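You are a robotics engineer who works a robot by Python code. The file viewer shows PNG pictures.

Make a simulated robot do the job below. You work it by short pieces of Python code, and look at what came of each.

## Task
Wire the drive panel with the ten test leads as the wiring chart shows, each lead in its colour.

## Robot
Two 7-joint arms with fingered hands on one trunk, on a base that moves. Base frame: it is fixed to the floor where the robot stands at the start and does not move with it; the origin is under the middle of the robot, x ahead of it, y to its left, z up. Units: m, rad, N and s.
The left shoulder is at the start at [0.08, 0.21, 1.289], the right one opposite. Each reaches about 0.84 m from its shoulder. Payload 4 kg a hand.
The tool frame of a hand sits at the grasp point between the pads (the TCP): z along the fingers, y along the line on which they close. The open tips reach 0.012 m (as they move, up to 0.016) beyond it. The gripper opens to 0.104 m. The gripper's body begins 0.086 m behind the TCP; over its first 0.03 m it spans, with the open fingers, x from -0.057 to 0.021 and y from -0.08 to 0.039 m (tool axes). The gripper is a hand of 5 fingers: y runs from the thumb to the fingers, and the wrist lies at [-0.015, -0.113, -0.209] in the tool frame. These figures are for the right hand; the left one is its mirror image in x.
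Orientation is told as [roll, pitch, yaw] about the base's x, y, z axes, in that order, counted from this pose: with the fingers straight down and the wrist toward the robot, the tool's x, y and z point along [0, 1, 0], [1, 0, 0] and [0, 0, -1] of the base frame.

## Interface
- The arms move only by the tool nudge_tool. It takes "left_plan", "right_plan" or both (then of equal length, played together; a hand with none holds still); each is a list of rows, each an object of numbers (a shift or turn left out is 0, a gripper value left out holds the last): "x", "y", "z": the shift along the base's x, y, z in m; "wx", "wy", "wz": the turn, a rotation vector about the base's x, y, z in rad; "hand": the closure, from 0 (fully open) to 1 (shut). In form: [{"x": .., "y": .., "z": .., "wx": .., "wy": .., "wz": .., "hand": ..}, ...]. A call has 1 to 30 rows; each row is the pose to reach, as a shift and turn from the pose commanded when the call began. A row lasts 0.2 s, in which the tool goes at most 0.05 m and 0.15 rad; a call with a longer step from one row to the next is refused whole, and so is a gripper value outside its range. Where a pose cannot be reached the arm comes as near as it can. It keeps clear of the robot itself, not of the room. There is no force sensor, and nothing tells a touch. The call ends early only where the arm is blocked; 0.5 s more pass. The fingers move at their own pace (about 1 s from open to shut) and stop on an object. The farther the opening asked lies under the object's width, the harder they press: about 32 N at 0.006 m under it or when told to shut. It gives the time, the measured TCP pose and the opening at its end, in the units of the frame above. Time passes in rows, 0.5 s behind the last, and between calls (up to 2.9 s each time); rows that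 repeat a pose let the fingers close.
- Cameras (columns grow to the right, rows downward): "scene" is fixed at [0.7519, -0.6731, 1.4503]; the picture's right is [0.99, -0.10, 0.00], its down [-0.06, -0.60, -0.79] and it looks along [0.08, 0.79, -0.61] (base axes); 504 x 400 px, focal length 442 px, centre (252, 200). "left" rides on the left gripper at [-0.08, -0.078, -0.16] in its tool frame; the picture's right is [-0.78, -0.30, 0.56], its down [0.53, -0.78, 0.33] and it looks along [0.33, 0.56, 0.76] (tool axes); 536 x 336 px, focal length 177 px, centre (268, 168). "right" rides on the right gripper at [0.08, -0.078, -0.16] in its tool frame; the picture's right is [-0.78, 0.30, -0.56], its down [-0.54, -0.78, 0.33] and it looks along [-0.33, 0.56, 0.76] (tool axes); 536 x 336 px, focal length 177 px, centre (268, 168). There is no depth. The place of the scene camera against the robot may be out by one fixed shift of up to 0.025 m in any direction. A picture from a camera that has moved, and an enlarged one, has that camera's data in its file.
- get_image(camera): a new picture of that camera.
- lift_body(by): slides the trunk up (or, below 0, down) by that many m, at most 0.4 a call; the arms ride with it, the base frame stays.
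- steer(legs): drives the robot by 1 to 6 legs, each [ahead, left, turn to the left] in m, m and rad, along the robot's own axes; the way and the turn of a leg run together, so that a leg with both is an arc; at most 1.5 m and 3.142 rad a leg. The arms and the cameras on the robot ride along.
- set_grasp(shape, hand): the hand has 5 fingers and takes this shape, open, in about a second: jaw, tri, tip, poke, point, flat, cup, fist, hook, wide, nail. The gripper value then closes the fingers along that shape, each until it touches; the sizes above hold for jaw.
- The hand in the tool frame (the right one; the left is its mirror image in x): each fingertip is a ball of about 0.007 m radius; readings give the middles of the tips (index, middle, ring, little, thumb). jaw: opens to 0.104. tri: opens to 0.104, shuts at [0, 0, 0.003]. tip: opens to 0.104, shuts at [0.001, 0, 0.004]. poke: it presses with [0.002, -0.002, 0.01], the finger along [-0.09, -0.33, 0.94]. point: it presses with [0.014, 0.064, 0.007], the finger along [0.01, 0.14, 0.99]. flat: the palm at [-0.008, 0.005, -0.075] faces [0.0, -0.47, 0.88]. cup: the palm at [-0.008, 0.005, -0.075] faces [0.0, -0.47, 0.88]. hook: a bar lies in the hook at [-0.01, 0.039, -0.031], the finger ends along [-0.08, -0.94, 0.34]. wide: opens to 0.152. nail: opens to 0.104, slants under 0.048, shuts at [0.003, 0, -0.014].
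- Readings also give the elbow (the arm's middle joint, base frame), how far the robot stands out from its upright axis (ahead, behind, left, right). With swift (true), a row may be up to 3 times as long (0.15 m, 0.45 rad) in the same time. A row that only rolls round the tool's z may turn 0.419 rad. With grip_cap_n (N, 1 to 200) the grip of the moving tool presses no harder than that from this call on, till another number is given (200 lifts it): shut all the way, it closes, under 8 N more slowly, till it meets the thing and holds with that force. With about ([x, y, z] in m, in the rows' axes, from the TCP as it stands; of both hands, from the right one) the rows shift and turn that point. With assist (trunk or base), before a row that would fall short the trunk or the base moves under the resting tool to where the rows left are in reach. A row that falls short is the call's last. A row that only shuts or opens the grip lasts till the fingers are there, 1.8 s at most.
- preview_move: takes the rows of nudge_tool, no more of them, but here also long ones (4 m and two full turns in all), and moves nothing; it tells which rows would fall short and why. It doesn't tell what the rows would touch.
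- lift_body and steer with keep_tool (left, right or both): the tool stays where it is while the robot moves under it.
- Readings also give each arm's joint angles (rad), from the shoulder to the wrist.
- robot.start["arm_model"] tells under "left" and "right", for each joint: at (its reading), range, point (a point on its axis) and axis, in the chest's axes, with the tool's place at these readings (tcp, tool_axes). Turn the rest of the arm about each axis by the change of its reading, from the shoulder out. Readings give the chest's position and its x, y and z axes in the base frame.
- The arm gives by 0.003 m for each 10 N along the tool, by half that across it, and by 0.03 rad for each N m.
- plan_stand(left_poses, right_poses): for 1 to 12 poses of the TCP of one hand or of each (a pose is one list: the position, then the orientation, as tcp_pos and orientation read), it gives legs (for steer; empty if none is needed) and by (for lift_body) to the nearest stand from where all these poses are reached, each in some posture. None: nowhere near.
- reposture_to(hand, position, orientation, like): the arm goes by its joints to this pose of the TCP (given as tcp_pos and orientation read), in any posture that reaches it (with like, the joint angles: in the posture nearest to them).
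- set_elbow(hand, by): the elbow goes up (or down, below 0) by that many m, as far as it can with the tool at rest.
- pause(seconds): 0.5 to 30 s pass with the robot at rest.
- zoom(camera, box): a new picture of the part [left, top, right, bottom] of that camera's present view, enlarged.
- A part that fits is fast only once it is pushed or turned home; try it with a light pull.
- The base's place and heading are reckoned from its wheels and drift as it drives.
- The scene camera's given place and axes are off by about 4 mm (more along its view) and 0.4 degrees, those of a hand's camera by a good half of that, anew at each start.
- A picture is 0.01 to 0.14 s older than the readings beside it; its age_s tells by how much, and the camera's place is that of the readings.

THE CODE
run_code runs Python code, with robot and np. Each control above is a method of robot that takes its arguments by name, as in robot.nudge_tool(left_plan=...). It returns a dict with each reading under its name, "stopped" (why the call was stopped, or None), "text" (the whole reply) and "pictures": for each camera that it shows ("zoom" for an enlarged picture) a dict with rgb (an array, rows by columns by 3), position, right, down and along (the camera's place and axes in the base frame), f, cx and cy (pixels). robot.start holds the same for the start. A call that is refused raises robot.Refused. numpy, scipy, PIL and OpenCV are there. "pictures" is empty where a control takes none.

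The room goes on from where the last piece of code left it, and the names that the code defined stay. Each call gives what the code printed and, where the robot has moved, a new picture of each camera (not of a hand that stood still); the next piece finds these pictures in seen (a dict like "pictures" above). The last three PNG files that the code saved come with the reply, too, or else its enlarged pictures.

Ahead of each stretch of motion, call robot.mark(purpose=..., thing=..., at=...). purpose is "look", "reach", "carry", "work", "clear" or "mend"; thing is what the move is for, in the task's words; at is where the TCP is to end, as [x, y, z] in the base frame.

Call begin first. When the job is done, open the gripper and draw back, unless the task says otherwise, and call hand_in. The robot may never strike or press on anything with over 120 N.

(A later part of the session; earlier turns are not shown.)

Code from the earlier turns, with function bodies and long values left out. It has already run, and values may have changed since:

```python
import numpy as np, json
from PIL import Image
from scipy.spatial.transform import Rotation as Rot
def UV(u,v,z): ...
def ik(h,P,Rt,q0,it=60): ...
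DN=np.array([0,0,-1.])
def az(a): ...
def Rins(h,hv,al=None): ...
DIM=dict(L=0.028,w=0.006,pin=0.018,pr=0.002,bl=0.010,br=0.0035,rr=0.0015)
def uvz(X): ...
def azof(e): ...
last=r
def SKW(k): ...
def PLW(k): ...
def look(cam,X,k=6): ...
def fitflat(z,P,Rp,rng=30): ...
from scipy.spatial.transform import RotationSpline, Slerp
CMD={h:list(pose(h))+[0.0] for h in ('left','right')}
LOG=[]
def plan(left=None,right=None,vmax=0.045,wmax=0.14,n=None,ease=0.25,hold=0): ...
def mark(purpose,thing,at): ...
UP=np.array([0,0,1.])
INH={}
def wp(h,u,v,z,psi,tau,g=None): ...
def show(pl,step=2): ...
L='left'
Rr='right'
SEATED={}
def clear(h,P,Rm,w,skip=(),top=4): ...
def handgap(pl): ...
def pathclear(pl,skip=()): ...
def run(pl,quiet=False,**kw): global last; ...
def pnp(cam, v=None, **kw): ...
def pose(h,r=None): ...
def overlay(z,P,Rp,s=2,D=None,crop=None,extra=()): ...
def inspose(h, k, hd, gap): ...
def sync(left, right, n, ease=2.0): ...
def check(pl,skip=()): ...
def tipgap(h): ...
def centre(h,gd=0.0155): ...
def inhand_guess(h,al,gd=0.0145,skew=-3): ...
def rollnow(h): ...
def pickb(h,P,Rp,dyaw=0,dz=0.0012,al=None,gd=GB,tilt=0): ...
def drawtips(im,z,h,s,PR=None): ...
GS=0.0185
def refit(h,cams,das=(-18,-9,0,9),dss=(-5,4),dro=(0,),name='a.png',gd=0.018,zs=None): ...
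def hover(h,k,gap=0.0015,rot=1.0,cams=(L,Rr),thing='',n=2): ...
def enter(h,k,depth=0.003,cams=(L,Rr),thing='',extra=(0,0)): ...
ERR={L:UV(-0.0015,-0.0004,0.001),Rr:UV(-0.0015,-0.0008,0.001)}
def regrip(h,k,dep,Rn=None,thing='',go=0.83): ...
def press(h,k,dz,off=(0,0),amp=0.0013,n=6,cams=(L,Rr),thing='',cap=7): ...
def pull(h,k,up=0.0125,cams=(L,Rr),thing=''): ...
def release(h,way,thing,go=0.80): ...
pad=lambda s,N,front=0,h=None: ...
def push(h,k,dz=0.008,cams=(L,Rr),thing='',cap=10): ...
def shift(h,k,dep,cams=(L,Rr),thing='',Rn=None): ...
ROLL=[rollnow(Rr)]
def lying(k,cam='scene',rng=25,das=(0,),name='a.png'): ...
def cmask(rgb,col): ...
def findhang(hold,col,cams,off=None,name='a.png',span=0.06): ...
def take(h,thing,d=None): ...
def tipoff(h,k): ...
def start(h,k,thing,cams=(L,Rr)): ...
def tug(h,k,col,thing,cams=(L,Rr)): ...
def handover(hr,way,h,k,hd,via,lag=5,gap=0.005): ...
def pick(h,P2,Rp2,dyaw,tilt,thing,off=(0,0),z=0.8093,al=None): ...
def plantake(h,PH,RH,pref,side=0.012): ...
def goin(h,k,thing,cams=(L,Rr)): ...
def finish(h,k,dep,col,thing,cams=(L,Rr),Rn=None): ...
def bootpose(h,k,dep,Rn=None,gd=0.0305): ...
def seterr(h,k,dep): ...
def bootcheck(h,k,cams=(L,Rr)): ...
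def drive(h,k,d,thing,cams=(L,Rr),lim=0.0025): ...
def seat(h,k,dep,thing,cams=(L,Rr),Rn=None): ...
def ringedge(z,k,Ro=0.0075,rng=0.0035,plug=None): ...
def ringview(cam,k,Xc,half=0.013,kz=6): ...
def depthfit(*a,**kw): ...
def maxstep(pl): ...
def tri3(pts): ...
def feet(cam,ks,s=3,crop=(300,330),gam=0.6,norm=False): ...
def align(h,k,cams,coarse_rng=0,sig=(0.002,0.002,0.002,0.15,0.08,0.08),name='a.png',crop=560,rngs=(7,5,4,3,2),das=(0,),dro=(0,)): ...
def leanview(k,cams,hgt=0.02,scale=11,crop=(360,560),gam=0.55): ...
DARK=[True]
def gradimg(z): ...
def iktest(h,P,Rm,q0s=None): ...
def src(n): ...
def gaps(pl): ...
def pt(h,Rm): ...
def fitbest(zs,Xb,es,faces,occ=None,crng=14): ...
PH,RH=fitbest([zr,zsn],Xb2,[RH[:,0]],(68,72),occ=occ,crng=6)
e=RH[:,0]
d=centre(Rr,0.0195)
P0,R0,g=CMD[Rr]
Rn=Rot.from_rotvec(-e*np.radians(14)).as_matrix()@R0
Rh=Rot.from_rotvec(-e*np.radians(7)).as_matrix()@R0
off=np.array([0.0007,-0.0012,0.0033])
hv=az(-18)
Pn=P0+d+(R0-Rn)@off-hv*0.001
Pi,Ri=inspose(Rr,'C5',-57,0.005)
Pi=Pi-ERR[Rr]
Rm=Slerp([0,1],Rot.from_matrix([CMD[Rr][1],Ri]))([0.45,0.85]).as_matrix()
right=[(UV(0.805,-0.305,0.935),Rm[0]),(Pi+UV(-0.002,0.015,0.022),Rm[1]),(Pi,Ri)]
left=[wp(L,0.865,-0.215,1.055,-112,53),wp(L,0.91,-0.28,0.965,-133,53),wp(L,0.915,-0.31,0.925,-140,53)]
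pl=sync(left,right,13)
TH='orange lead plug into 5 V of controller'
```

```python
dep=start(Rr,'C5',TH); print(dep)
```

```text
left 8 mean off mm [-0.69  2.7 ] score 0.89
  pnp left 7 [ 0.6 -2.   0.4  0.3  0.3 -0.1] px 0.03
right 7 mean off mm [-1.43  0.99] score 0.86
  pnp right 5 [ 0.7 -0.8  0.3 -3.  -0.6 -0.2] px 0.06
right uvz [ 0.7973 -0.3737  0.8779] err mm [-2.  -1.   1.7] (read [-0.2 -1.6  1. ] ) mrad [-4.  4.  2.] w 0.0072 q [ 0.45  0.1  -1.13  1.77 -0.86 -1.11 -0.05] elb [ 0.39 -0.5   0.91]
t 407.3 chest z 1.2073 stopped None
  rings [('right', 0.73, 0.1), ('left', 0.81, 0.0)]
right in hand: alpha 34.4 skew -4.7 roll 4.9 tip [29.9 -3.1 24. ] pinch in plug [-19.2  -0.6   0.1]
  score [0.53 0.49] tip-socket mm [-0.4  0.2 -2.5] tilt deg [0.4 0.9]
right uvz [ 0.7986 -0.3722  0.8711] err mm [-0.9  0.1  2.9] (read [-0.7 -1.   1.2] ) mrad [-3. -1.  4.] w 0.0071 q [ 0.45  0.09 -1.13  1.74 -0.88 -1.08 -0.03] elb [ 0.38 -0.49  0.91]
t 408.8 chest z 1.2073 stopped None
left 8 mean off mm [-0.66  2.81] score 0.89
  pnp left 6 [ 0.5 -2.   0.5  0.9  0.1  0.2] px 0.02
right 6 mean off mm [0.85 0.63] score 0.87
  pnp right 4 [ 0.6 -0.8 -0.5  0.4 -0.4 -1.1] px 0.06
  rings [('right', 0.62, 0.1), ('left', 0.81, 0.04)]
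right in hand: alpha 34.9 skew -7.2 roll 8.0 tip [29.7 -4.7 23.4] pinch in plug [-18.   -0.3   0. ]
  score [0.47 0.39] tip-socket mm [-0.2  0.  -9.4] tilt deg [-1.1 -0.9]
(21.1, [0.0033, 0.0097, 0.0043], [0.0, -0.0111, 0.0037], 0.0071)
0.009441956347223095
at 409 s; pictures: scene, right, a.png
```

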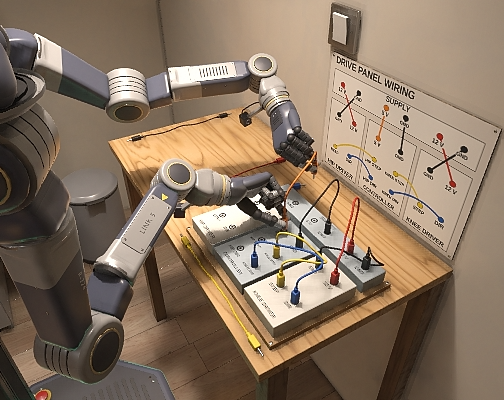

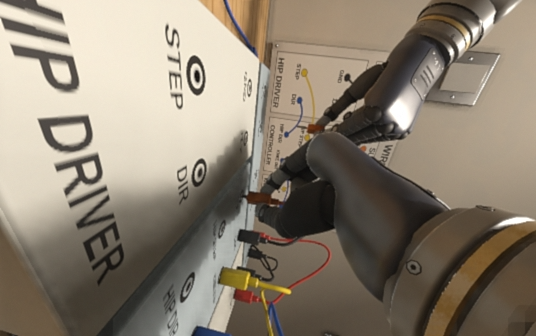

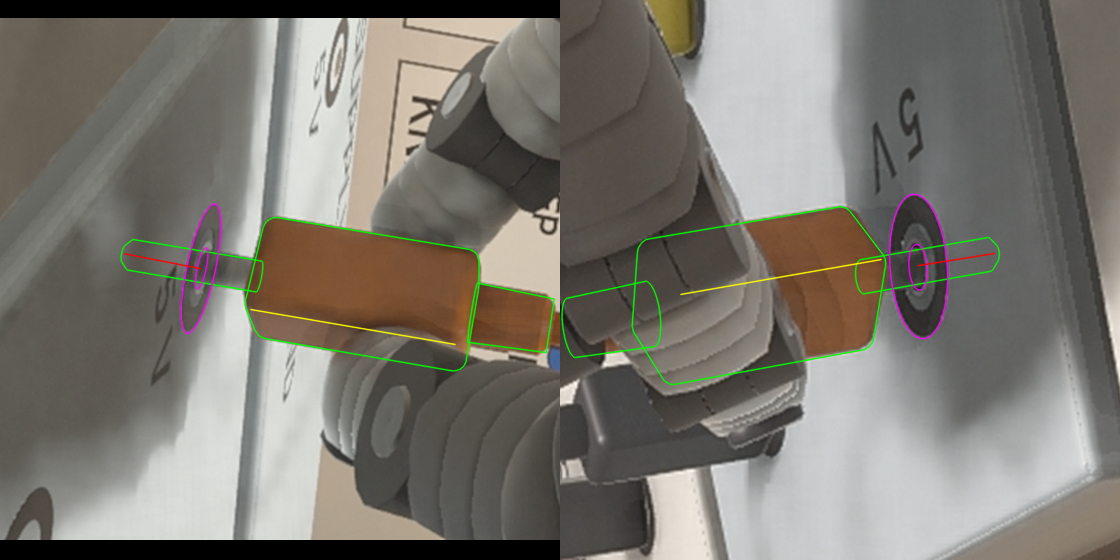

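```python
print(1000*uvz(ERR[Rr])); ERR[Rr]=UV(-0.0016,-0.0008,0)
d=finish(Rr,'C5',dep,'orange',TH,Rn=Rins(Rr,az(-57),np.radians(38)))
Image.fromarray(np.hstack([feet(Rr,['C5'],norm=True),feet(L,['C5'],norm=True)])).save('b.png')
```

```text
[-2.  -0.7  1.4]
  ERR [-2.   0.2  1. ]
right uvz [ 0.8006 -0.3729  0.883 ] err mm [-1.5  0.   1.6] (read [-1.9 -1.7  1.4] ) mrad [-0. -0.  2.] w 0.0031 q [ 0.4   0.26 -1.14  1.78 -0.65 -1.29 -0.11] elb [ 0.43 -0.51  0.92]
t 411.7 chest z 1.2078 stopped None
left 8 mean off mm [-0.61  2.63] score 0.91
  pnp left 8 [ 0.5 -2.   0.4  0.3  0.  -0. ] px 0.03
right 10 mean off mm [0.9  1.49] score 0.9
  pnp right 9 [ 0.1 -1.3 -0.4 -1.3  1.5 -0.1] px 0.05
(17.3, [0.0004, 0.0092, 0.0037], [0.0003, -0.0081, 0.0028], 0.0031)
  depth mm 9.7 lateral [0.6 0.3] tilt [-2.3 -1. ] face az 39 score 0.27
right in hand: alpha 37.6 skew -2.3 roll 5.8 tip [39.  -1.2 31.7] pinch in plug [-31.7  -1.   -0.3]
  boot grip: gap 17.3 fore/aft mm 0.9 up mm -0.4
right uvz [ 0.7988 -0.3719  0.8707] err mm [-1.2  2.1  6.5] (read [-1.4  0.3  6.2] ) mrad [  3. -12.   5.] w 0.0016 q [ 0.43  0.21 -1.15  1.75 -0.7  -1.23 -0.09] elb [ 0.42 -0.51  0.92]
t 413.5 chest z 1.2096 stopped None
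left 7 mean off mm [-0.9   2.61] score 0.91
  pnp left 7 [ 0.8 -1.7  0.4 -1.5  0.   0.1] px 0.03
right 9 mean off mm [-1.1   1.78] score 0.89
  pnp right 8 [ 0.2 -1.9  0.3 -0.1  0.9 -0.7] px 0.05
  depth mm 16.0 lateral [ 0.1 -0.1] tilt [-0.8  0.2] face az 40 score 0.78
right in hand: alpha 36.9 skew -1.0 roll 7.2 tip [34.2 -0.3 29.4] pinch in plug [-28.1  -1.    0.7]
(19.8, [0.001, 0.0107, 0.0043], [-0.0046, -0.0082, 0.0026], 0.0016)
right uvz [ 0.7984 -0.3741  0.8744] err mm [-1.6 -0.1  0.8] (read [-0.6 -0.4  1.4] ) mrad [-1. -1.  4.] w 0.0 q [ 0.42  0.22 -1.14  1.77 -0.67 -1.25 -0.11] elb [ 0.42 -0.51  0.91]
t 414.4 chest z 1.2083 stopped None
left 7 mean off mm [-1.03  2.33] score 0.91
  pnp left 7 [ 1.  -1.5  0.3 -1.8 -0.  -0.1] px 0.04
right 9 mean off mm [-2.08  0.49] score 0.9
  pnp right 8 [ 0.3 -0.7  0.7 -0.1  1.1 -0.6] px 0.04
  depth mm 15.9 lateral [ 0.1 -0.1] tilt [-0.4  0.6] face az 41 score 0.78
right in hand: alpha 37.3 skew 0.1 roll 7.4 tip [37.9  0.7 31.2] pinch in plug [-30.7  -0.9   0.8]
(18.5, [0.001, 0.0107, 0.0043], [-0.001, -0.0076, 0.0025], 0.0)
HELD
at 414 s; pictures: scene, right, a.png, b.png
```

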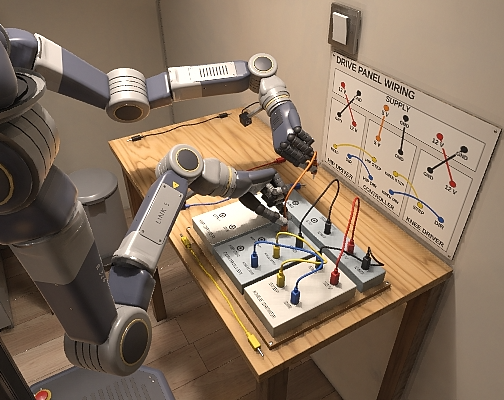

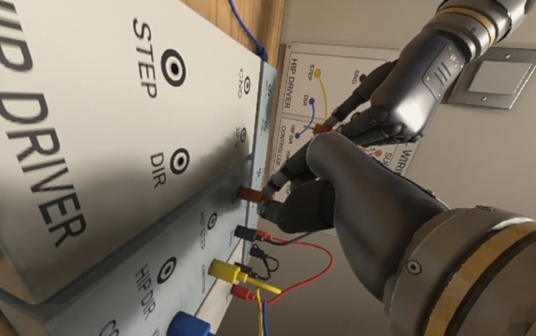

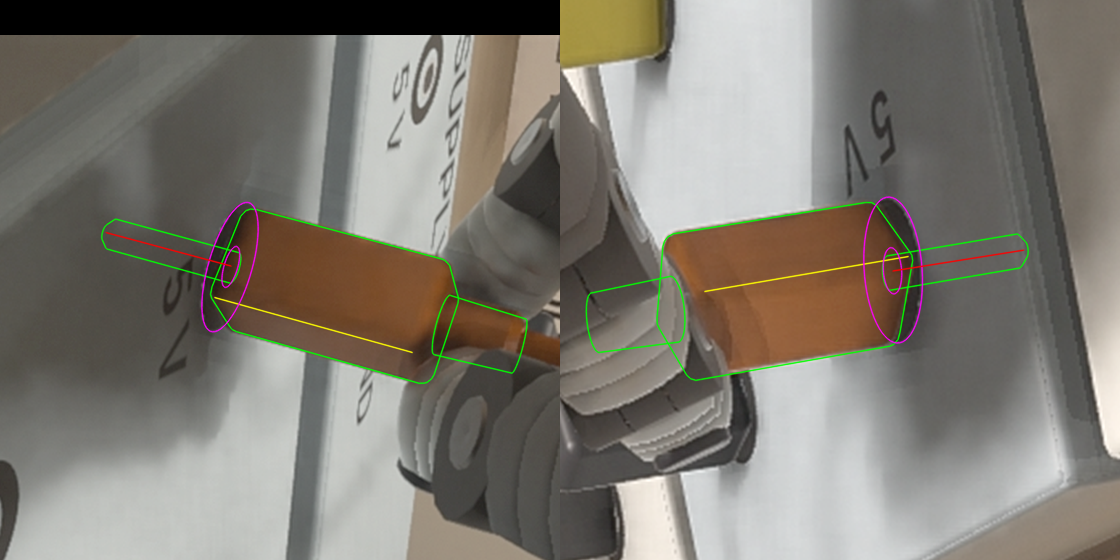

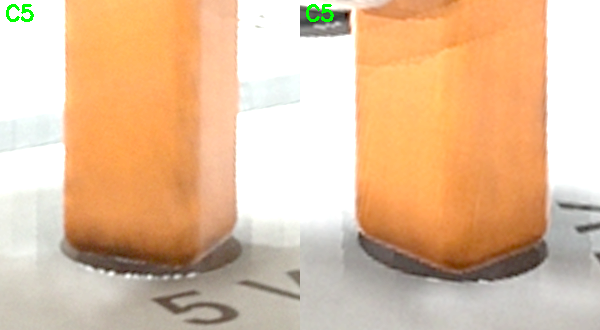

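```python
refit(L,[L,Rr],das=(-7,0,7),dss=(-4,4))
ERR[L]=UV(-0.0015,-0.0006,0.001)
for hd in (-35,-45,-50,-55):
    Pi,Ri=inspose(L,'S5',hd,-0.009); Pb,Rb=bootpose(L,'S5',0.016,Rins(L,az(hd),np.radians(38)))
    print(hd,clear(L,Pi,Ri,0.012,top=2),clear(L,Pb,Rb,0.02,top=2),np.round(iktest(L,Pi,Ri)[1:],3))
pl,Pi=handover(Rr,[wp(Rr,0.74,-0.305,0.945,45,53,0.76)],L,'S5',-48,[UV(0.012,0.02,0.02)],lag=5)
print(gaps(pl)); check(pl,skip=('C5',))
```

```text
scores [0.63, 0.62, 0.62, 0.62, 0.42, 0.41]
left in hand: alpha 35.4 skew -2.1 roll -1.8 tip [-28.3  -3.4  24.6] pinch in plug [-18.5   0.8   0.6]
-35 [(12.6, 'C5', 'index prox'), (17.1, 'blocks', 'thumb tip')] [(15.4, 'SGb', 'index tip'), (18.7, 'C5', 'index prox')] [0.    0.728]
-45 [(13.0, 'C5', 'index prox'), (13.9, 'C5', 'index mid')] [(17.8, 'C5', 'index prox'), (18.3, 'SGb', 'index tip')] [0.   0.51]
-50 [(13.7, 'C5', 'index mid'), (13.7, 'C5', 'index prox')] [(17.7, 'C5', 'index mid'), (17.7, 'C5', 'index prox')] [0.    0.411]
-55 [(14.5, 'C5', 'index mid'), (14.5, 'C5', 'index prox')] [(17.9, 'C5', 'index mid'), (17.9, 'C5', 'index prox')] [0.    0.308]
[0.049 0.049 0.047 0.054 0.069 0.07  0.058 0.048 0.043 0.041]
right min margin 0.57 max err 0.0 max dq 0.09
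left min margin 0.43 max err 0.0 max dq 0.06
hand gap 0.041
right tightest ((20.6, 'blocks', 'thumb tip'), 0)
left tightest ((24.5, 'SGb', 'index tip'), 9)
tcp dist [0.141 0.139 0.163 0.162 0.159]
right max step 0.039 0.086
left max step 0.023 0.022
['every row is in reach']
at 414 s; pictures: scene, a.png
```

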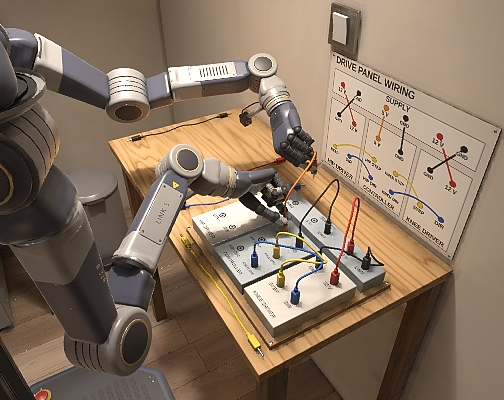

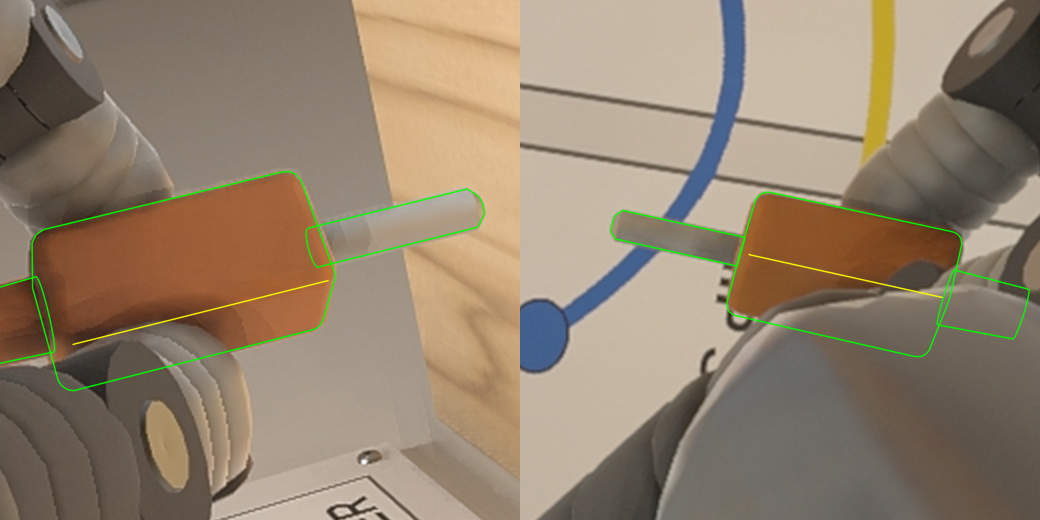

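```python
TH='orange lead plug into 5 V of supply'
mark('carry',TH,Pi); run(pl); pnp(L); pnp(Rr); align(L,'S5',[L,Rr],coarse_rng=25,das=(-7,0,7)); print(tipgap(L))
```

```text
right uvz [ 0.7375 -0.3058  0.9464] err mm [-2.5 -0.8  1.4] (read [-0.6 -0.8  1.2] ) mrad [ 0.  1. -3.] w 0.0241 q [ 0.22  0.28 -1.2   2.01 -0.63 -1.5  -0.23] elb [ 0.44 -0.5   0.92]
left uvz [ 0.8701 -0.3777  0.8848] err mm [-0.4  0.7  1.4] (read [0.5 0.7 0. ] ) mrad [ 1. -2. -6.] w 0.0058 q [ 0.01  0.85 -0.68  0.84  1.57 -1.17 -2.51] elb [ 0.58 -0.03  1.  ]
t 417.4 chest z 1.2084 stopped None
left 7 mean off mm [ 0.8  -0.26] score 0.94
  pnp left 7 [-0.3 -1.1 -0.7  0.7 -0.1  0.7] px 0.05
right 9 mean off mm [-1.49 -1.06] score 0.93
  pnp right 9 [ 0.5  0.7  0.4  1.  -1.4  2.2] px 0.01
  rings [('left', 0.92, 0.14), ('right', 0.88, 0.1)]
left in hand: alpha 35.3 skew -2.1 roll 6.1 tip [-28.4  -3.5  24.5] pinch in plug [-18.1   0.2   1. ]
  score [0.63 0.71] tip-socket mm [0.4 0.7 4.7] tilt deg [0.1 0.1]
(22.9, [-0.0007, 0.0095, 0.0045], [-0.0011, -0.0133, 0.003], 0.0058)
at 418 s; pictures: scene, right, left, a.png
```

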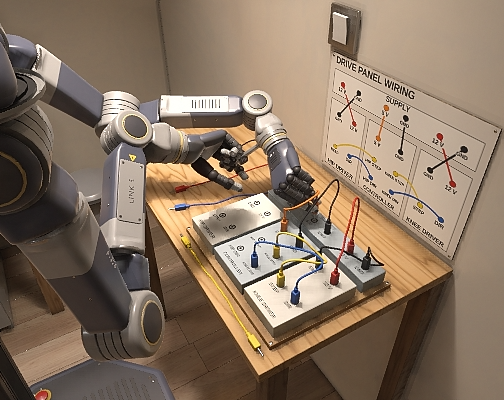

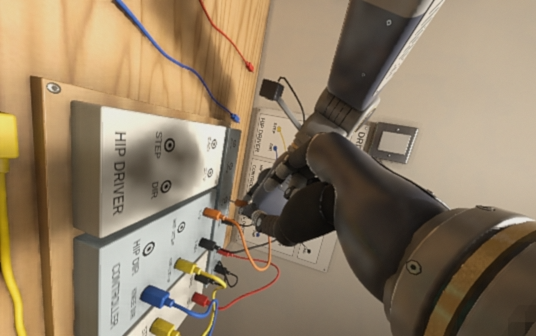

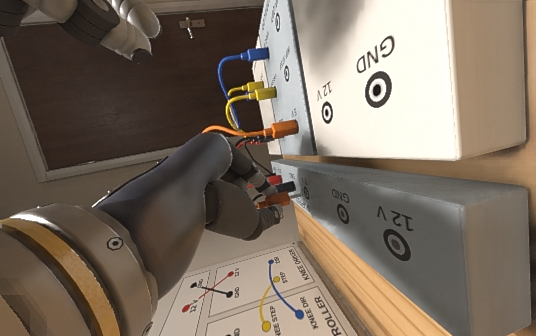

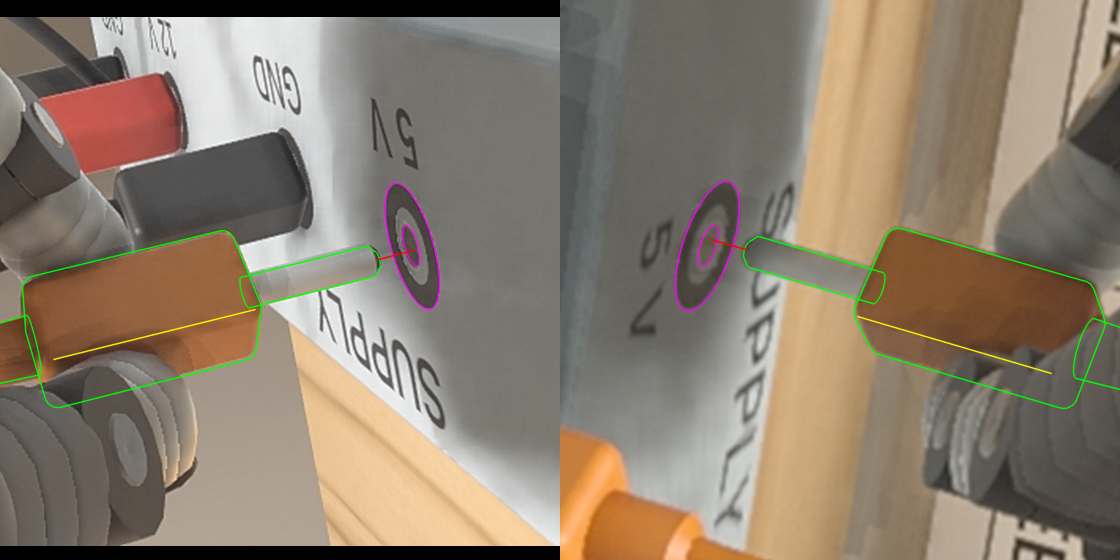

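```python
dep=start(L,'S5',TH); print(dep)
```

```text
left 7 mean off mm [-0.84  0.93] score 0.91
  pnp left 6 [ 1.2 -1.4 -0.3  0.1  2.  -0.3] px 0.04
right 9 mean off mm [-1.43 -1.12] score 0.93
  pnp right 8 [ 0.5  0.8  0.3  0.8 -1.6  1.7] px 0.02
left uvz [ 0.8674 -0.3791  0.8785] err mm [-2.7  0.   3.3] (read [-1.3  1.4  1.1] ) mrad [-0. -5. -6.] w 0.0059 q [ 0.01  0.84 -0.68  0.83  1.57 -1.16 -2.53] elb [ 0.58 -0.03  1.  ]
t 418.5 chest z 1.2085 stopped None
  rings [('left', 0.75, 0.14), ('right', 0.8, 0.11)]
left in hand: alpha 34.7 skew -2.0 roll 8.0 tip [-27.9  -3.3  23.7] pinch in plug [-17.7   0.1   0.6]
  score [0.53 0.55] tip-socket mm [-1.7  0.2 -0.2] tilt deg [-0.2  0.3]
NOT ENTERED
None
at 419 s; pictures: scene, left, a.png
```

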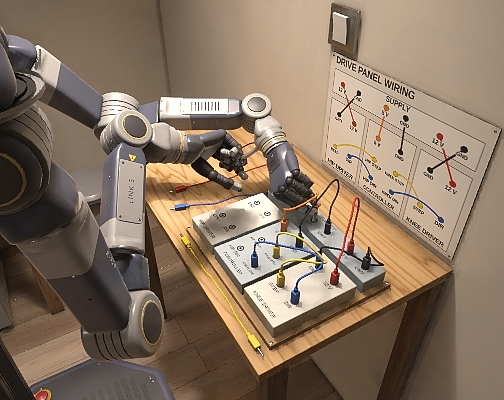

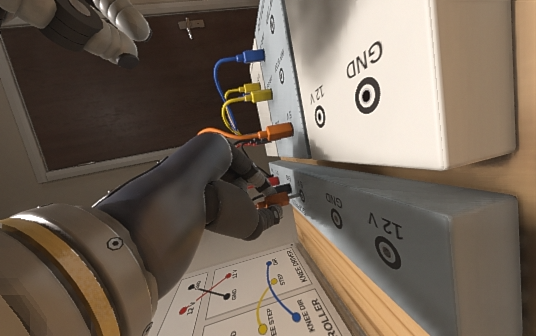

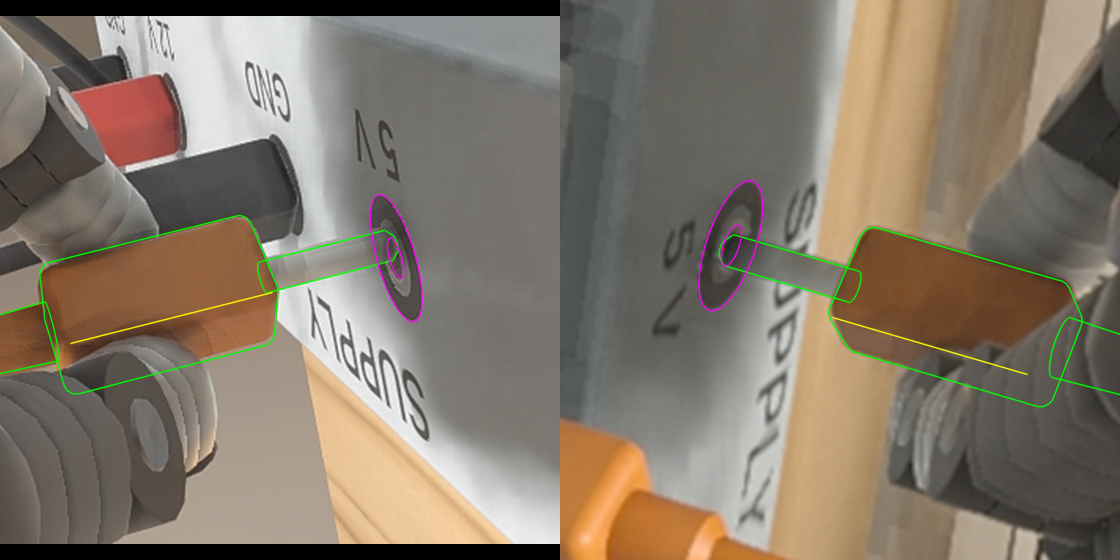

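```python
P0,R0,g=CMD[L]; P0=P0.copy(); o=UV(0.0021,-0.0002,0)
mark('work',TH,P0+o-UP*0.001)
run({L:[(P0+o*0.7+UP*0.0022,R0,g),(P0+o+UP*0.001,R0,g),(P0+o-UP*0.001,R0,g)]}); pnp(L); pnp(Rr); align(L,'S5',[L,Rr],coarse_rng=10)
t=tipoff(L,'S5'); dep=None
if t[2]<-1.8 and np.hypot(t[0],t[1])<0.9:
    ERR[L]=(ERR[L]+pose(L)[0]-CMD[L][0])/2; dep=push(L,'S5',thing=TH); ROLL[0]=rollnow(L)
print(dep)
```

```text
left uvz [ 0.8718 -0.3779  0.8763] err mm [-0.4  1.4  2.1] (read [-1.7 -0.1  1.2] ) mrad [ 0. -3. -4.] w 0.0059 q [-0.    0.84 -0.67  0.81  1.57 -1.16 -2.54] elb [ 0.58 -0.03  1.  ]
t 419.6 chest z 1.2084 stopped None
left 7 mean off mm [1.67 1.07] score 0.91
  pnp left 6 [-1.2 -2.7 -0.7  0.4 -0.1 -1.8] px 0.04
right 9 mean off mm [-1.51 -1.09] score 0.92
  pnp right 8 [ 0.5  0.8  0.4  1.  -1.1  2. ] px 0.02
  rings [('left', 0.78, 0.15), ('right', 0.8, 0.11)]
left in hand: alpha 33.2 skew -2.8 roll 1.0 tip [-28.8  -3.7  23.5] pinch in plug [-18.3   0.    0.7]
  score [0.51 0.42] tip-socket mm [ 0.2  0.2 -3.6] tilt deg [-0.7  2.1]
left uvz [ 0.8707 -0.3777  0.8704] err mm [-1.2  0.6  4.2] (read [-0.1 -0.7  2.6] ) mrad [-0. -4. -5.] w 0.0058 q [-0.01  0.84 -0.67  0.79  1.58 -1.16 -2.57] elb [ 0.58 -0.04  1.  ]
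t 420.7 chest z 1.2081 stopped None
left 6 mean off mm [ 1.33 -1.25] score 0.9
  pnp left 6 [-0.4 -1.9 -1.3 -0.6  0.3 -0.9] px 0.05
right 9 mean off mm [-1.52 -1.18] score 0.91
  pnp right 8 [ 0.5  0.9  0.4  0.9 -1.2  1.8] px 0.03
  rings [('left', 0.65, 0.15), ('right', 0.75, 0.11)]
left in hand: alpha 35.0 skew -2.7 roll -1.4 tip [-28.   -3.3  24. ] pinch in plug [-18.    0.3   1.5]
  score [0.43 0.32] tip-socket mm [ 0.3 -0.2 -9.8] tilt deg [0.4 0.6]
(21.0, [-0.0018, 0.0091, 0.0033], [0.0001, -0.0118, 0.0028], 0.0058)
0.009760305049209161
at 421 s; pictures: scene, left, a.png
```

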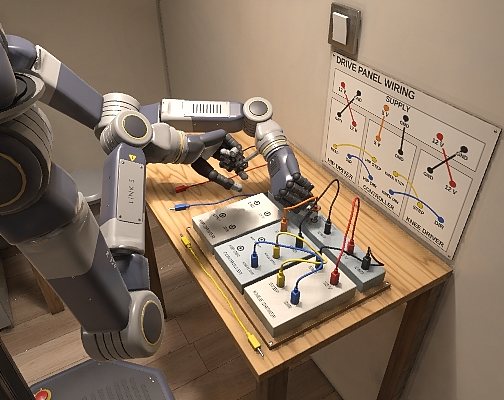

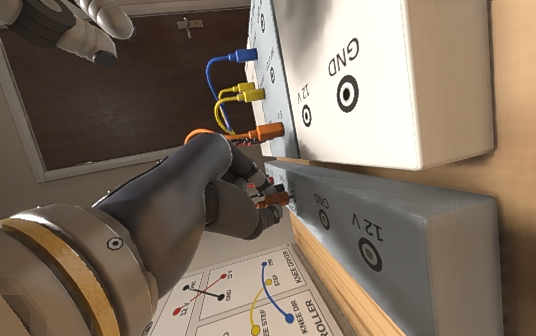

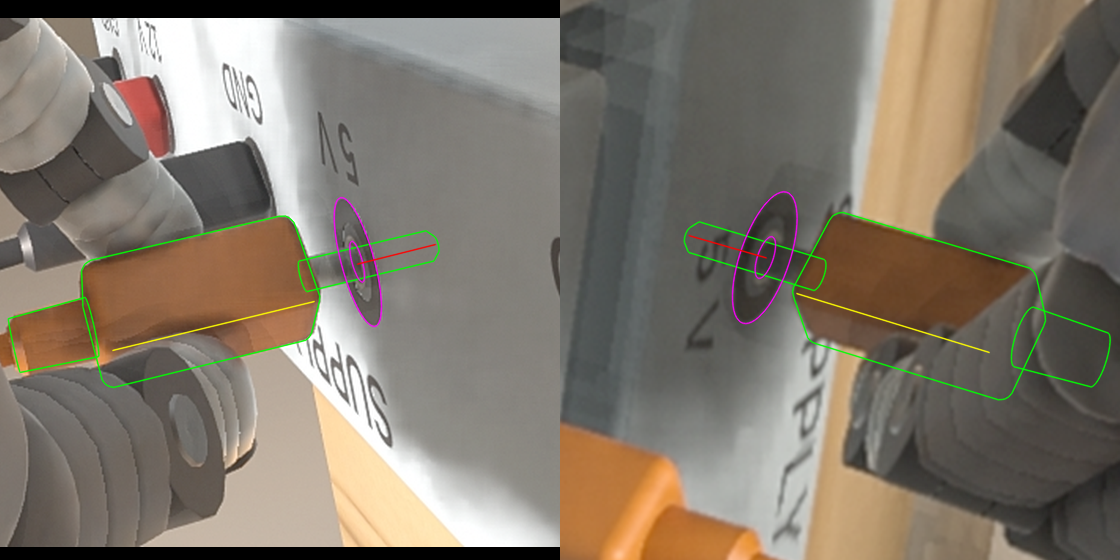

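```python
ERR[L]=UV(-0.0010,-0.0004,0)
d=finish(L,'S5',dep,'orange',TH,Rn=Rins(L,az(-48),np.radians(38)))
Image.fromarray(np.hstack([feet(Rr,['S5','C5'],norm=True),feet(L,['S5','C5'],norm=True)])).save('b.png')
```

```text
ERR [-1.4  0.6  2. ]
left uvz [ 0.8706 -0.3795  0.8822] err mm [-0.8  1.2  2.1] (read [-0.2  0.3  0.6] ) mrad [-3. -0.  2.] w 0.007 q [-0.    0.87 -0.7   0.85  1.52 -1.16 -2.45] elb [ 0.59 -0.04  1.  ]
t 423.6 chest z 1.208 stopped None
left 7 mean off mm [1.13 1.26] score 0.93
  pnp left 6 [-0.8 -2.  -0.5  2.   1.2  1.1] px 0.03
right 8 mean off mm [-1.35 -1.08] score 0.94
  pnp right 8 [ 0.4  0.8  0.4  1.  -1.2  2. ] px 0.02
(18.8, [-0.0006, 0.0078, 0.0036], [-0.0004, -0.011, 0.0034], 0.007)
  depth mm 9.9 lateral [-0.2 -0.6] tilt [1.4 0.9] face az 40 score 0.42
left in hand: alpha 38.3 skew -1.8 roll -2.6 tip [-37.3  -3.2  32.5] pinch in plug [-30.6  -0.1  -0.2]
  boot grip: gap 18.8 fore/aft mm 0.2 up mm 0.4
left uvz [ 0.8714 -0.3782  0.8711] err mm [-1.5  1.3  7.6] (read [0.3 0.2 6.2] ) mrad [-8. -7.  4.] w 0.0079 q [-0.    0.87 -0.72  0.8   1.56 -1.14 -2.5 ] elb [ 0.59 -0.04  1.  ]
t 425.4 chest z 1.21 stopped None
left 6 mean off mm [-0.43  2.  ] score 0.95
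  pnp left 6 [ 0.3 -1.8  0.1  0.2 -0.  -0.5] px 0.05
right 8 mean off mm [-0.22  0.87] score 0.94
  pnp right 8 [ 0.3 -0.8  0.1 -0.4  0.8 -1.3] px 0.03
  depth mm 15.8 lateral [ 0.3 -0.1] tilt [-0.4  0.4] face az 38 score 0.58
left in hand: alpha 36.8 skew -0.2 roll -4.2 tip [-34.6  -1.5  28.8] pinch in plug [-27.7  -1.3  -1.1]
(20.4, [-0.0008, 0.0098, 0.0049], [0.0034, -0.01, 0.002], 0.0079)
left uvz [ 0.8714 -0.379   0.8762] err mm [-1.5  0.5  2.4] (read [ 0.7 -0.9  1.8] ) mrad [-3. -4.  4.] w 0.0051 q [ 0.    0.87 -0.72  0.82  1.54 -1.15 -2.47] elb [ 0.59 -0.03  1.  ]
t 426.1 chest z 1.2071 stopped None
left 6 mean off mm [-0.47  1.53] score 0.95
  pnp left 6 [ 0.5 -1.1  0.1  0.4  2.3 -0.3] px 0.03
right 8 mean off mm [-4.19  0.43] score 0.93
  pnp right 8 [ 1.5 -0.6  1.5 -0.7 -0.8  0.1] px 0.03
  depth mm 15.9 lateral [ 0.2 -0.2] tilt [-0.4  0.1] face az 39 score 0.62
left in hand: alpha 37.6 skew 0.1 roll -3.5 tip [-38.7  -1.1  31.9] pinch in plug [-30.9  -0.7  -0.7]
(18.0, [-0.0006, 0.0085, 0.0042], [-0.0011, -0.0094, 0.0029], 0.0051)
HELD
at 426 s; pictures: scene, left, a.png, b.png
```

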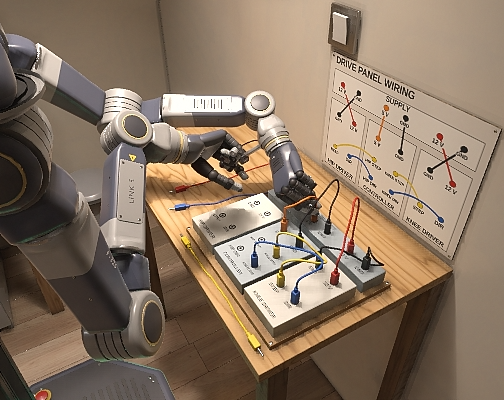

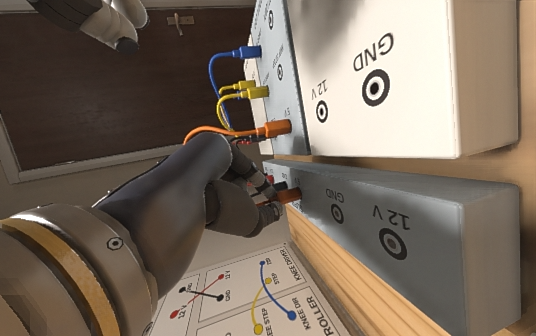

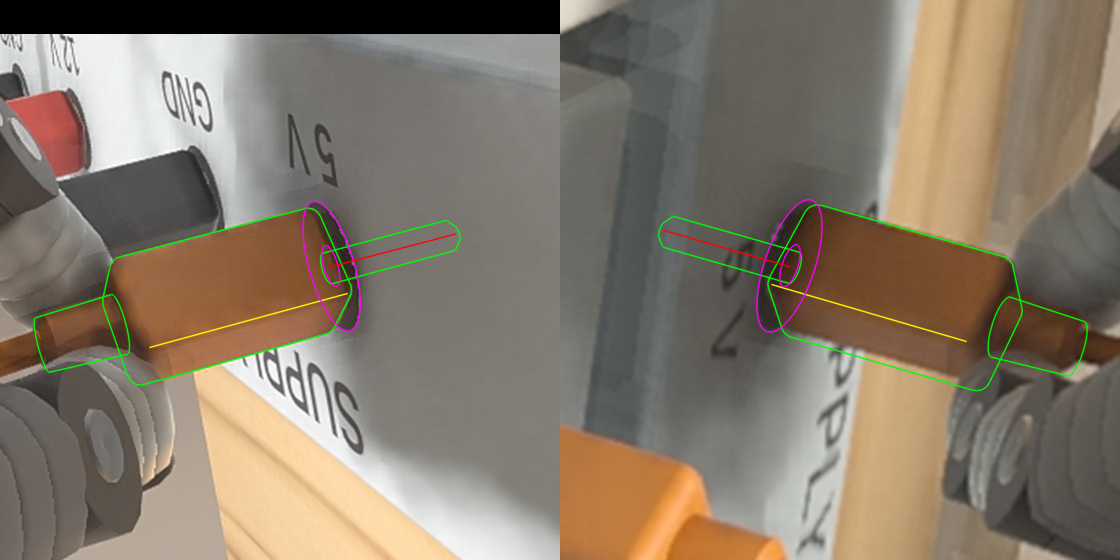

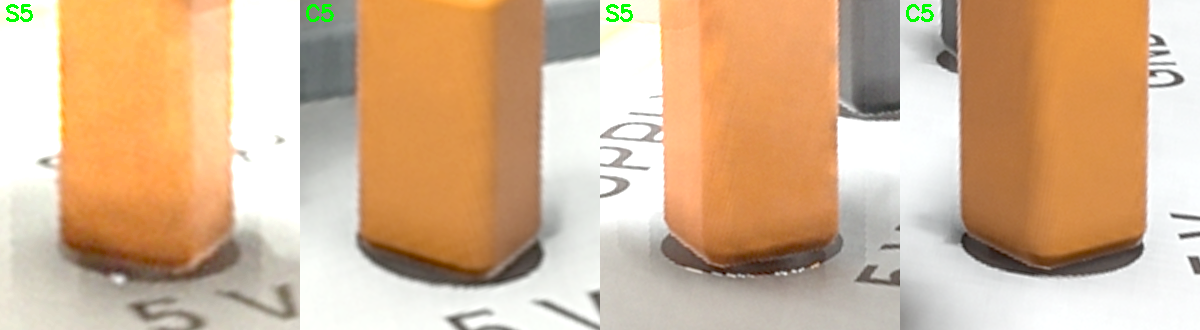

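```python
rng=np.random.default_rng(0)
Rc=np.array(last['chest axes']).T; cp=np.array(last['chest position'])
def ikmany(h,P,Rm,dz=0,n=8):
    best=None
    seeds=[np.array(last[h+'_joint angles']),np.array([1.25,0.71,-0.39,1.41,1.38,-1.73,-2.24]),np.array([0.9,0.9,-0.5,0.6,1.0,-1.7,-1.0])]+[np.array([0.8,0.9,-0.6,0.8,0.5,-1.3,-0.5])+rng.normal(0,0.6,7) for _ in range(n-3)]
    for q0 in seeds:
        q,e,m,el=ik(h,Rc.T@(P-cp-UP*dz),Rc.T@Rm,q0,it=60)
        if best is None or (e<0.002,m-e*50)>(best[1]<0.002,best[2]-best[1]*50): best=(q,e,m)
    return best
P,Rp=PLW('bk1n'); print(uvz(P),azof(Rp[:,0]))
for dz in (0,-0.1):
  for al in (30,37):
    for dy in (-10,0,10):
        Pg,Rg=pickb(L,P,Rp,dy,gd=GS,tilt=0,al=np.radians(al)); q,e,m=ikmany(L,Pg,Rg,dz,5); print(dz,al,dy,round(e,4),round(m,2),q.round(2))
print([j['range'] for j in robot.start['arm_model']['left']['joints']] if 'joints' in robot.start['arm_model']['left'] else robot.start['arm_model']['left'].keys())
```

```text
[0.6625 0.2113 0.8057] 179.16901920777343
0 30 -10 0.1105 0.0 [ 0.56  1.28 -0.81  0.03  0.92 -1.93 -2.34]
0 30 0 0.1157 0.0 [ 0.61  1.29 -0.75  0.03  0.95 -1.91 -2.22]
0 30 10 0.0965 0.0 [ 0.68  1.27 -0.75  0.03  1.04 -1.9  -2.08]
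0 37 -10 0.2177 0.0 [ 0.39  1.34 -0.94  0.03  0.99 -1.93 -2.38]
0 37 0 0.2291 0.0 [ 0.45  1.37 -0.84  0.03  0.99 -1.92 -2.27]
0 37 10 0.2238 0.0 [ 0.53  1.38 -0.77  0.03  1.02 -1.9  -2.15]
-0.1 30 -10 0.0524 0.0 [ 0.85  1.34 -1.52  0.37  1.71 -2.01 -2.  ]
-0.1 30 0 0.0463 0.0 [ 0.89  1.32 -1.39  0.36  1.68 -2.01 -1.87]
-0.1 30 10 0.0327 0.0 [ 0.96  1.3  -1.3   0.4   1.68 -2.01 -1.71]
-0.1 37 -10 0.0956 0.0 [ 0.61  1.36 -0.93  0.03  1.   -2.01 -2.18]
-0.1 37 0 0.1022 0.0 [ 0.64  1.38 -0.86  0.03  1.04 -2.01 -2.06]
-0.1 37 10 0.0795 0.0 [ 0.72  1.36 -0.78  0.03  1.07 -2.01 -1.9 ]
dict_keys(['at', 'range', 'point', 'axis', 'slides', 'tcp', 'tool_axes'])
at 426 s; pictures: none, as the robot has not moved
```

```python
def ctab(k,extra,hds=(-60,-45,-30,-15,0,15,30,45)):
    add=[e for e in extra if e not in SEATED]
    for e in add: SEATED[e]='x'
    for h in (L,Rr):
        o=[]
        for hd in hds:
            Rn=Rins(h,az(hd),np.radians(37)); s=1 if h=='right' else -1
            P1=SKW(k)+UP*(DIM['pin']-0.0095+0.0185)-Rn@np.array([0.001*s,-0.002,0.0036]); P2=SKW(k)+UP*(0.0003+0.028)-Rn@np.array([0.001*s,-0.002,0.0036])
            c=min(clear(h,P1,Rn,0.018,top=9,skip=(k,))+clear(h,P2,Rn,0.02,top=9,skip=(k,)),key=lambda a:a[0]+(99 if a[1]=='blocks' else 0))
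            o.append('%d:%.0f(%s)'%(hd,c[0],c[1]))
        print(' ',k,h[0],' '.join(o))
    for e in add: del SEATED[e]
print('black first'); ctab('SGa',[]); ctab('HG',['SGa']); ctab('S12a',['SGa','HG']); ctab('H12',['SGa','HG','S12a']); ctab('H12',['SGa','HG']); ctab('S12a',['SGa','HG','H12'])
print('red first'); ctab('S12a',[]); ctab('H12',['S12a']); ctab('H12',[]); ctab('S12a',['H12']); ctab('SGa',['S12a','H12']); ctab('HG',['S12a','H12','SGa'])
```

```text
black first
  SGa l -60:46(S5) -45:42(S5) -30:38(S5) -15:30(S5) 0:24(S5) 15:19(S5) 30:13(S5) 45:10(S5)
  SGa r -60:47(S5) -45:43(S5) -30:40(S5) -15:34(C5) 0:23(CKD) 15:9(CKD) 30:16(S5) 45:6(KG)
  HG l -60:47(plate) -45:47(plate) -30:47(plate) -15:17(blocks) 0:17(blocks) 15:17(blocks) 30:48(C5) 45:43(C5)
  HG r -60:17(blocks) -45:17(blocks) -30:17(blocks) -15:17(blocks) 0:17(blocks) 15:17(blocks) 30:10(CKD) 45:20(CKS)
  S12a l -60:16(HG) -45:13(HG) -30:14(HG) -15:9(SGa) 0:4(SGa) 15:-2(SGa) 30:-6(SGa) 45:-1(SGa)
  S12a r -60:19(HG) -45:12(HG) -30:13(HG) -15:13(SGa) 0:9(SGa) 15:2(SGa) 30:-2(SGa) 45:-2(SGa)
  H12 l -60:4(HG) -45:-2(HG) -30:-2(HG) -15:2(HG) 0:9(HG) 15:13(HG) 30:10(C5) 45:7(C5)
  H12 r -60:7(HG) -45:-1(HG) -30:-6(HG) -15:-2(HG) 0:4(HG) 15:9(HG) 30:12(C5) 45:8(KS)
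  H12 l -60:4(HG) -45:-2(HG) -30:-2(HG) -15:2(HG) 0:9(HG) 15:13(HG) 30:10(C5) 45:7(C5)
  H12 r -60:7(HG) -45:-1(HG) -30:-6(HG) -15:-2(HG) 0:4(HG) 15:9(HG) 30:12(C5) 45:8(KS)
  S12a l -60:16(HG) -45:13(HG) -30:14(HG) -15:9(SGa) 0:4(SGa) 15:-2(SGa) 30:-6(SGa) 45:-1(SGa)
  S12a r -60:19(HG) -45:12(HG) -30:13(HG) -15:13(SGa) 0:9(SGa) 15:2(SGa) 30:-2(SGa) 45:-2(SGa)
red first
  S12a l -60:47(plate) -45:47(plate) -30:47(plate) -15:17(blocks) 0:17(blocks) 15:17(blocks) 30:17(blocks) 45:17(blocks)
  S12a r -60:17(blocks) -45:17(blocks) -30:17(blocks) -15:17(blocks) 0:17(blocks) 15:22(CKD) 30:6(CKS) 45:15(CG)
  H12 l -60:42(C5) -45:37(C5) -30:33(C5) -15:26(C5) 0:19(C5) 15:15(C5) 30:10(C5) 45:7(C5)
  H12 r -60:38(S12a) -45:38(C5) -30:35(C5) -15:32(C5) 0:24(C5) 15:18(C5) 30:12(C5) 45:8(KS)
  H12 l -60:42(C5) -45:37(C5) -30:33(C5) -15:26(C5) 0:19(C5) 15:15(C5) 30:10(C5) 45:7(C5)
  H12 r -60:42(C5) -45:38(C5) -30:35(C5) -15:32(C5) 0:24(C5) 15:18(C5) 30:12(C5) 45:8(KS)
  S12a l -60:39(H12) -45:34(H12) -30:27(H12) -15:23(H12) 0:20(H12) 15:21(H12) 30:26(H12) 45:24(H12)
  S12a r -60:43(H12) -45:38(H12) -30:28(H12) -15:20(H12) 0:18(H12) 15:22(CKD) 30:6(CKS) 45:15(CG)
  SGa l -60:5(S12a) -45:-2(S12a) -30:-2(S12a) -15:2(S12a) 0:9(S12a) 15:13(S12a) 30:13(H12) 45:10(S5)
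  SGa r -60:7(S12a) -45:-1(S12a) -30:-6(S12a) -15:-2(S12a) 0:4(S12a) 15:9(S12a) 30:14(H12) 45:6(KG)
  HG l -60:23(H12) -45:18(H12) -30:14(H12) -15:9(H12) 0:4(H12) 15:-2(H12) 30:-6(H12) 45:-1(H12)
  HG r -60:23(H12) -45:19(H12) -30:16(H12) -15:13(H12) 0:9(H12) 15:2(H12) 30:-2(H12) 45:-2(H12)
at 426 s; pictures: none, as the robot has not moved
```

```python
def Rfw(hd,lean,roll):
    l=np.radians(lean); r=np.radians(roll); z=np.sin(l)*az(hd)+np.cos(l)*DN; y=np.cos(r)*(np.cos(l)*az(hd)+np.sin(l)*UP)+np.sin(r)*az(hd+90)
    return np.stack([np.cross(y,z),y,z],1)
P,Rp=PLW('bk1f'); print(uvz(P),azof(Rp[:,0]))
for al in (37,41):
  for tl in (0,-2):
    Pg,Rg=pickb(L,P,Rp,0,gd=GS,tilt=tl,al=np.radians(al)); Pg[2]=0.8095; print(al,tl,uvz(Pg),np.round(ikmany(L,Pg,Rg,0,4)[1:],3),clear(L,Pg,Rg,0.025,top=2))
print([ (i,uvz(c[L][0]).round(4),pt(L,c[L][1]),np.round(uvz(c[L][1][:,1]),3),np.round(r['left_joint angles'],2)) for i,(c,r) in enumerate(LOG) if i in (116,117)])
print(INH[L][0])
```

```text
[0.9714 0.2129 0.8057] 1.6943309142612029
37 0 [0.9503 0.2122 0.8095] [0.   0.85] [(10.0, 'table', 'little mid'), (10.0, 'table', 'little prox')]
37 -2 [0.9503 0.2123 0.8095] [0.    0.852] [(9.3, 'table', 'little mid'), (9.3, 'table', 'little prox')]
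41 0 [0.9502 0.2122 0.8095] [0.   0.88] [(5.6, 'table', 'little mid'), (5.6, 'table', 'little prox')]
41 -2 [0.9502 0.2123 0.8095] [0.    0.883] [(5.0, 'table', 'little mid'), (5.0, 'table', 'little prox')]
[(116, array([0.9741, 0.1611, 0.8445]), (93, -41), array([-0.046,  0.999, -0.   ]), array([ 0.38,  0.68, -0.38,  0.96, -0.52, -1.03,  2.  ])), (117, array([0.9742, 0.16  , 0.8093]), (92, -41), array([-0.029,  1.   ,  0.   ]), array([ 0.39,  0.67, -0.43,  0.88, -0.54, -0.95,  2.08]))]
[-0.02575794 -0.00112458  0.02191708]
at 426 s; pictures: none, as the robot has not moved
```

```python
Pg,Rg=pickb(L,P,Rp,0,gd=GS,tilt=-2,al=np.radians(38)); Pg[2]=0.8095
seqL=release(L,[(UV(0.858,-0.325,0.935),Rfw(-45,52,-88),0.78)],'')
keep=list(CMD[L]); CMD[L]=list(seqL[-1]); lastq=None
wps=[(UV(0.86,-0.20,0.975),Rfw(-28,48,-55)),(UV(0.875,-0.03,0.975),Rfw(-12,44,-5)),(UV(0.915,0.13,0.925),Rfw(-3,40,50)),(Pg+UP*0.035,Rg,0.76)]
plL=plan(left=wps,vmax=0.045,wmax=0.147,ease=0.12)[L]; print(len(plL),maxstep({L:plL}))
CMD[L]=keep
pl={L:seqL+plL}; print(gaps(pl)); show(pl,3); pathclear(pl,('S5',))
```

```text
29 [(np.float64(0.024), 0.145)]
[0.046 0.046 0.035 0.025 0.025 0.023 0.022 0.02  0.024 0.034 0.048 0.062
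 0.076 0.091 0.109 0.127 0.137 0.139 0.141 0.144 0.149 0.156 0.165 0.177
 0.191 0.209 0.228 0.244 0.249 0.255 0.264 0.275 0.288 0.295 0.297]
left min margin 0.52 max err 0.0 max dq 0.23
   [ 0.873 -0.38   0.874] [-0.02  0.88 -0.68  0.8   1.52 -1.17 -2.49  0.    0.52]
   [ 0.86  -0.354  0.904] [ 0.08  0.81 -0.66  1.01  1.44 -1.23 -2.35  0.    0.65]
   [ 0.858 -0.323  0.936] [ 0.2   0.8  -0.7   1.15  1.45 -1.27 -2.22  0.    0.74]
   [ 0.858 -0.269  0.96 ] [ 0.38  0.67 -0.69  1.38  1.41 -1.18 -1.94  0.    0.82]
   [ 0.86  -0.202  0.975] [ 0.56  0.51 -0.66  1.59  1.3  -1.09 -1.59  0.    0.92]
   [ 0.864 -0.133  0.975] [ 0.66  0.33 -0.57  1.71  1.19 -0.96 -1.36  0.    0.86]
   [ 0.871 -0.065  0.975] [ 0.67  0.22 -0.45  1.78  1.01 -0.81 -1.02  0.    0.79]
   [0.88  0.002 0.972] [ 0.61  0.18 -0.33  1.8   0.69 -0.68 -0.51  0.    0.77]
   [0.896 0.069 0.953] [ 0.48  0.22 -0.18  1.72  0.23 -0.6   0.14  0.    0.85]
   [0.915 0.129 0.926] [ 0.33  0.33 -0.01  1.56 -0.21 -0.71  0.77  0.    1.01]
   [0.934 0.178 0.887] [ 0.21  0.49  0.16  1.31 -0.48 -0.83  1.24  0.    1.18]
   [0.95  0.211 0.846] [ 0.15  0.67  0.34  1.01 -0.66 -0.89  1.54  0.    0.97]
   [0.95  0.212 0.844] [ 0.14  0.68  0.37  0.99 -0.68 -0.88  1.54  0.    0.96]
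left tightest ((18.1, 'C5', 'index prox'), 0)
at 426 s; pictures: none, as the robot has not moved
```

```python
DARK[0]=True
seqL=release(L,[(UV(0.872,-0.325,0.935),Rfw(-45,52,-88),0.78)],'')
print(gaps({L:seqL}))
mark('clear','orange lead plug in 5 V of supply',seqL[-1][0]); ok=run({L:seqL},quiet=True)
wps=[(UV(0.875,-0.20,0.975),Rfw(-28,48,-55)),(UV(0.885,-0.03,0.975),Rfw(-12,44,-5)),(UV(0.918,0.13,0.925),Rfw(-3,40,50)),(Pg+UP*0.035,Rg,0.76)]
pl=plan(left=wps,vmax=0.045,wmax=0.147,ease=0.12); g=handgap(pl); print(len(pl[L]),maxstep(pl),g); pathclear(pl)
if ok and g>0.025 and len(pl[L])<=30:
    mark('reach','black lead',pl[L][-1][0]); run(pl)
    P,Rp=PLW('bk1f'); z=look(L,P,5); P2,Rp2,e,sc=fitflat(z,P,Rp,25); print(uvz(P2),azof(Rp2[:,0]),e,sc,'moved',1000*uvz(P2-P))
    Image.fromarray(drawtips(overlay(z,P2,Rp2,s=2),z,L,2)).save('a.png')
```

```text
[0.046 0.046 0.034 0.027 0.032 0.037]
29 [(np.float64(0.024), 0.145)] 0.034
left tightest ((43.0, 'table', 'little mid'), 28)
left uvz [0.9482 0.2144 0.8451] err mm [-2.1  2.1  0.6] (read [-0.1  0.7 -1.2] ) mrad [ 2.  5. -0.] w 0.0246 q [ 0.24  0.66  0.16  1.01 -0.59 -0.93  1.61] elb [ 0.53 -0.01  0.96]
t 435.4 chest z 1.209 stopped None
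[0.9709 0.2133 0.8057] -0.32519046361296317 0.3558882542446714 4.439699314760858 moved [-0.5  0.5  0. ]
at 435 s; pictures: scene, left, a.png
```

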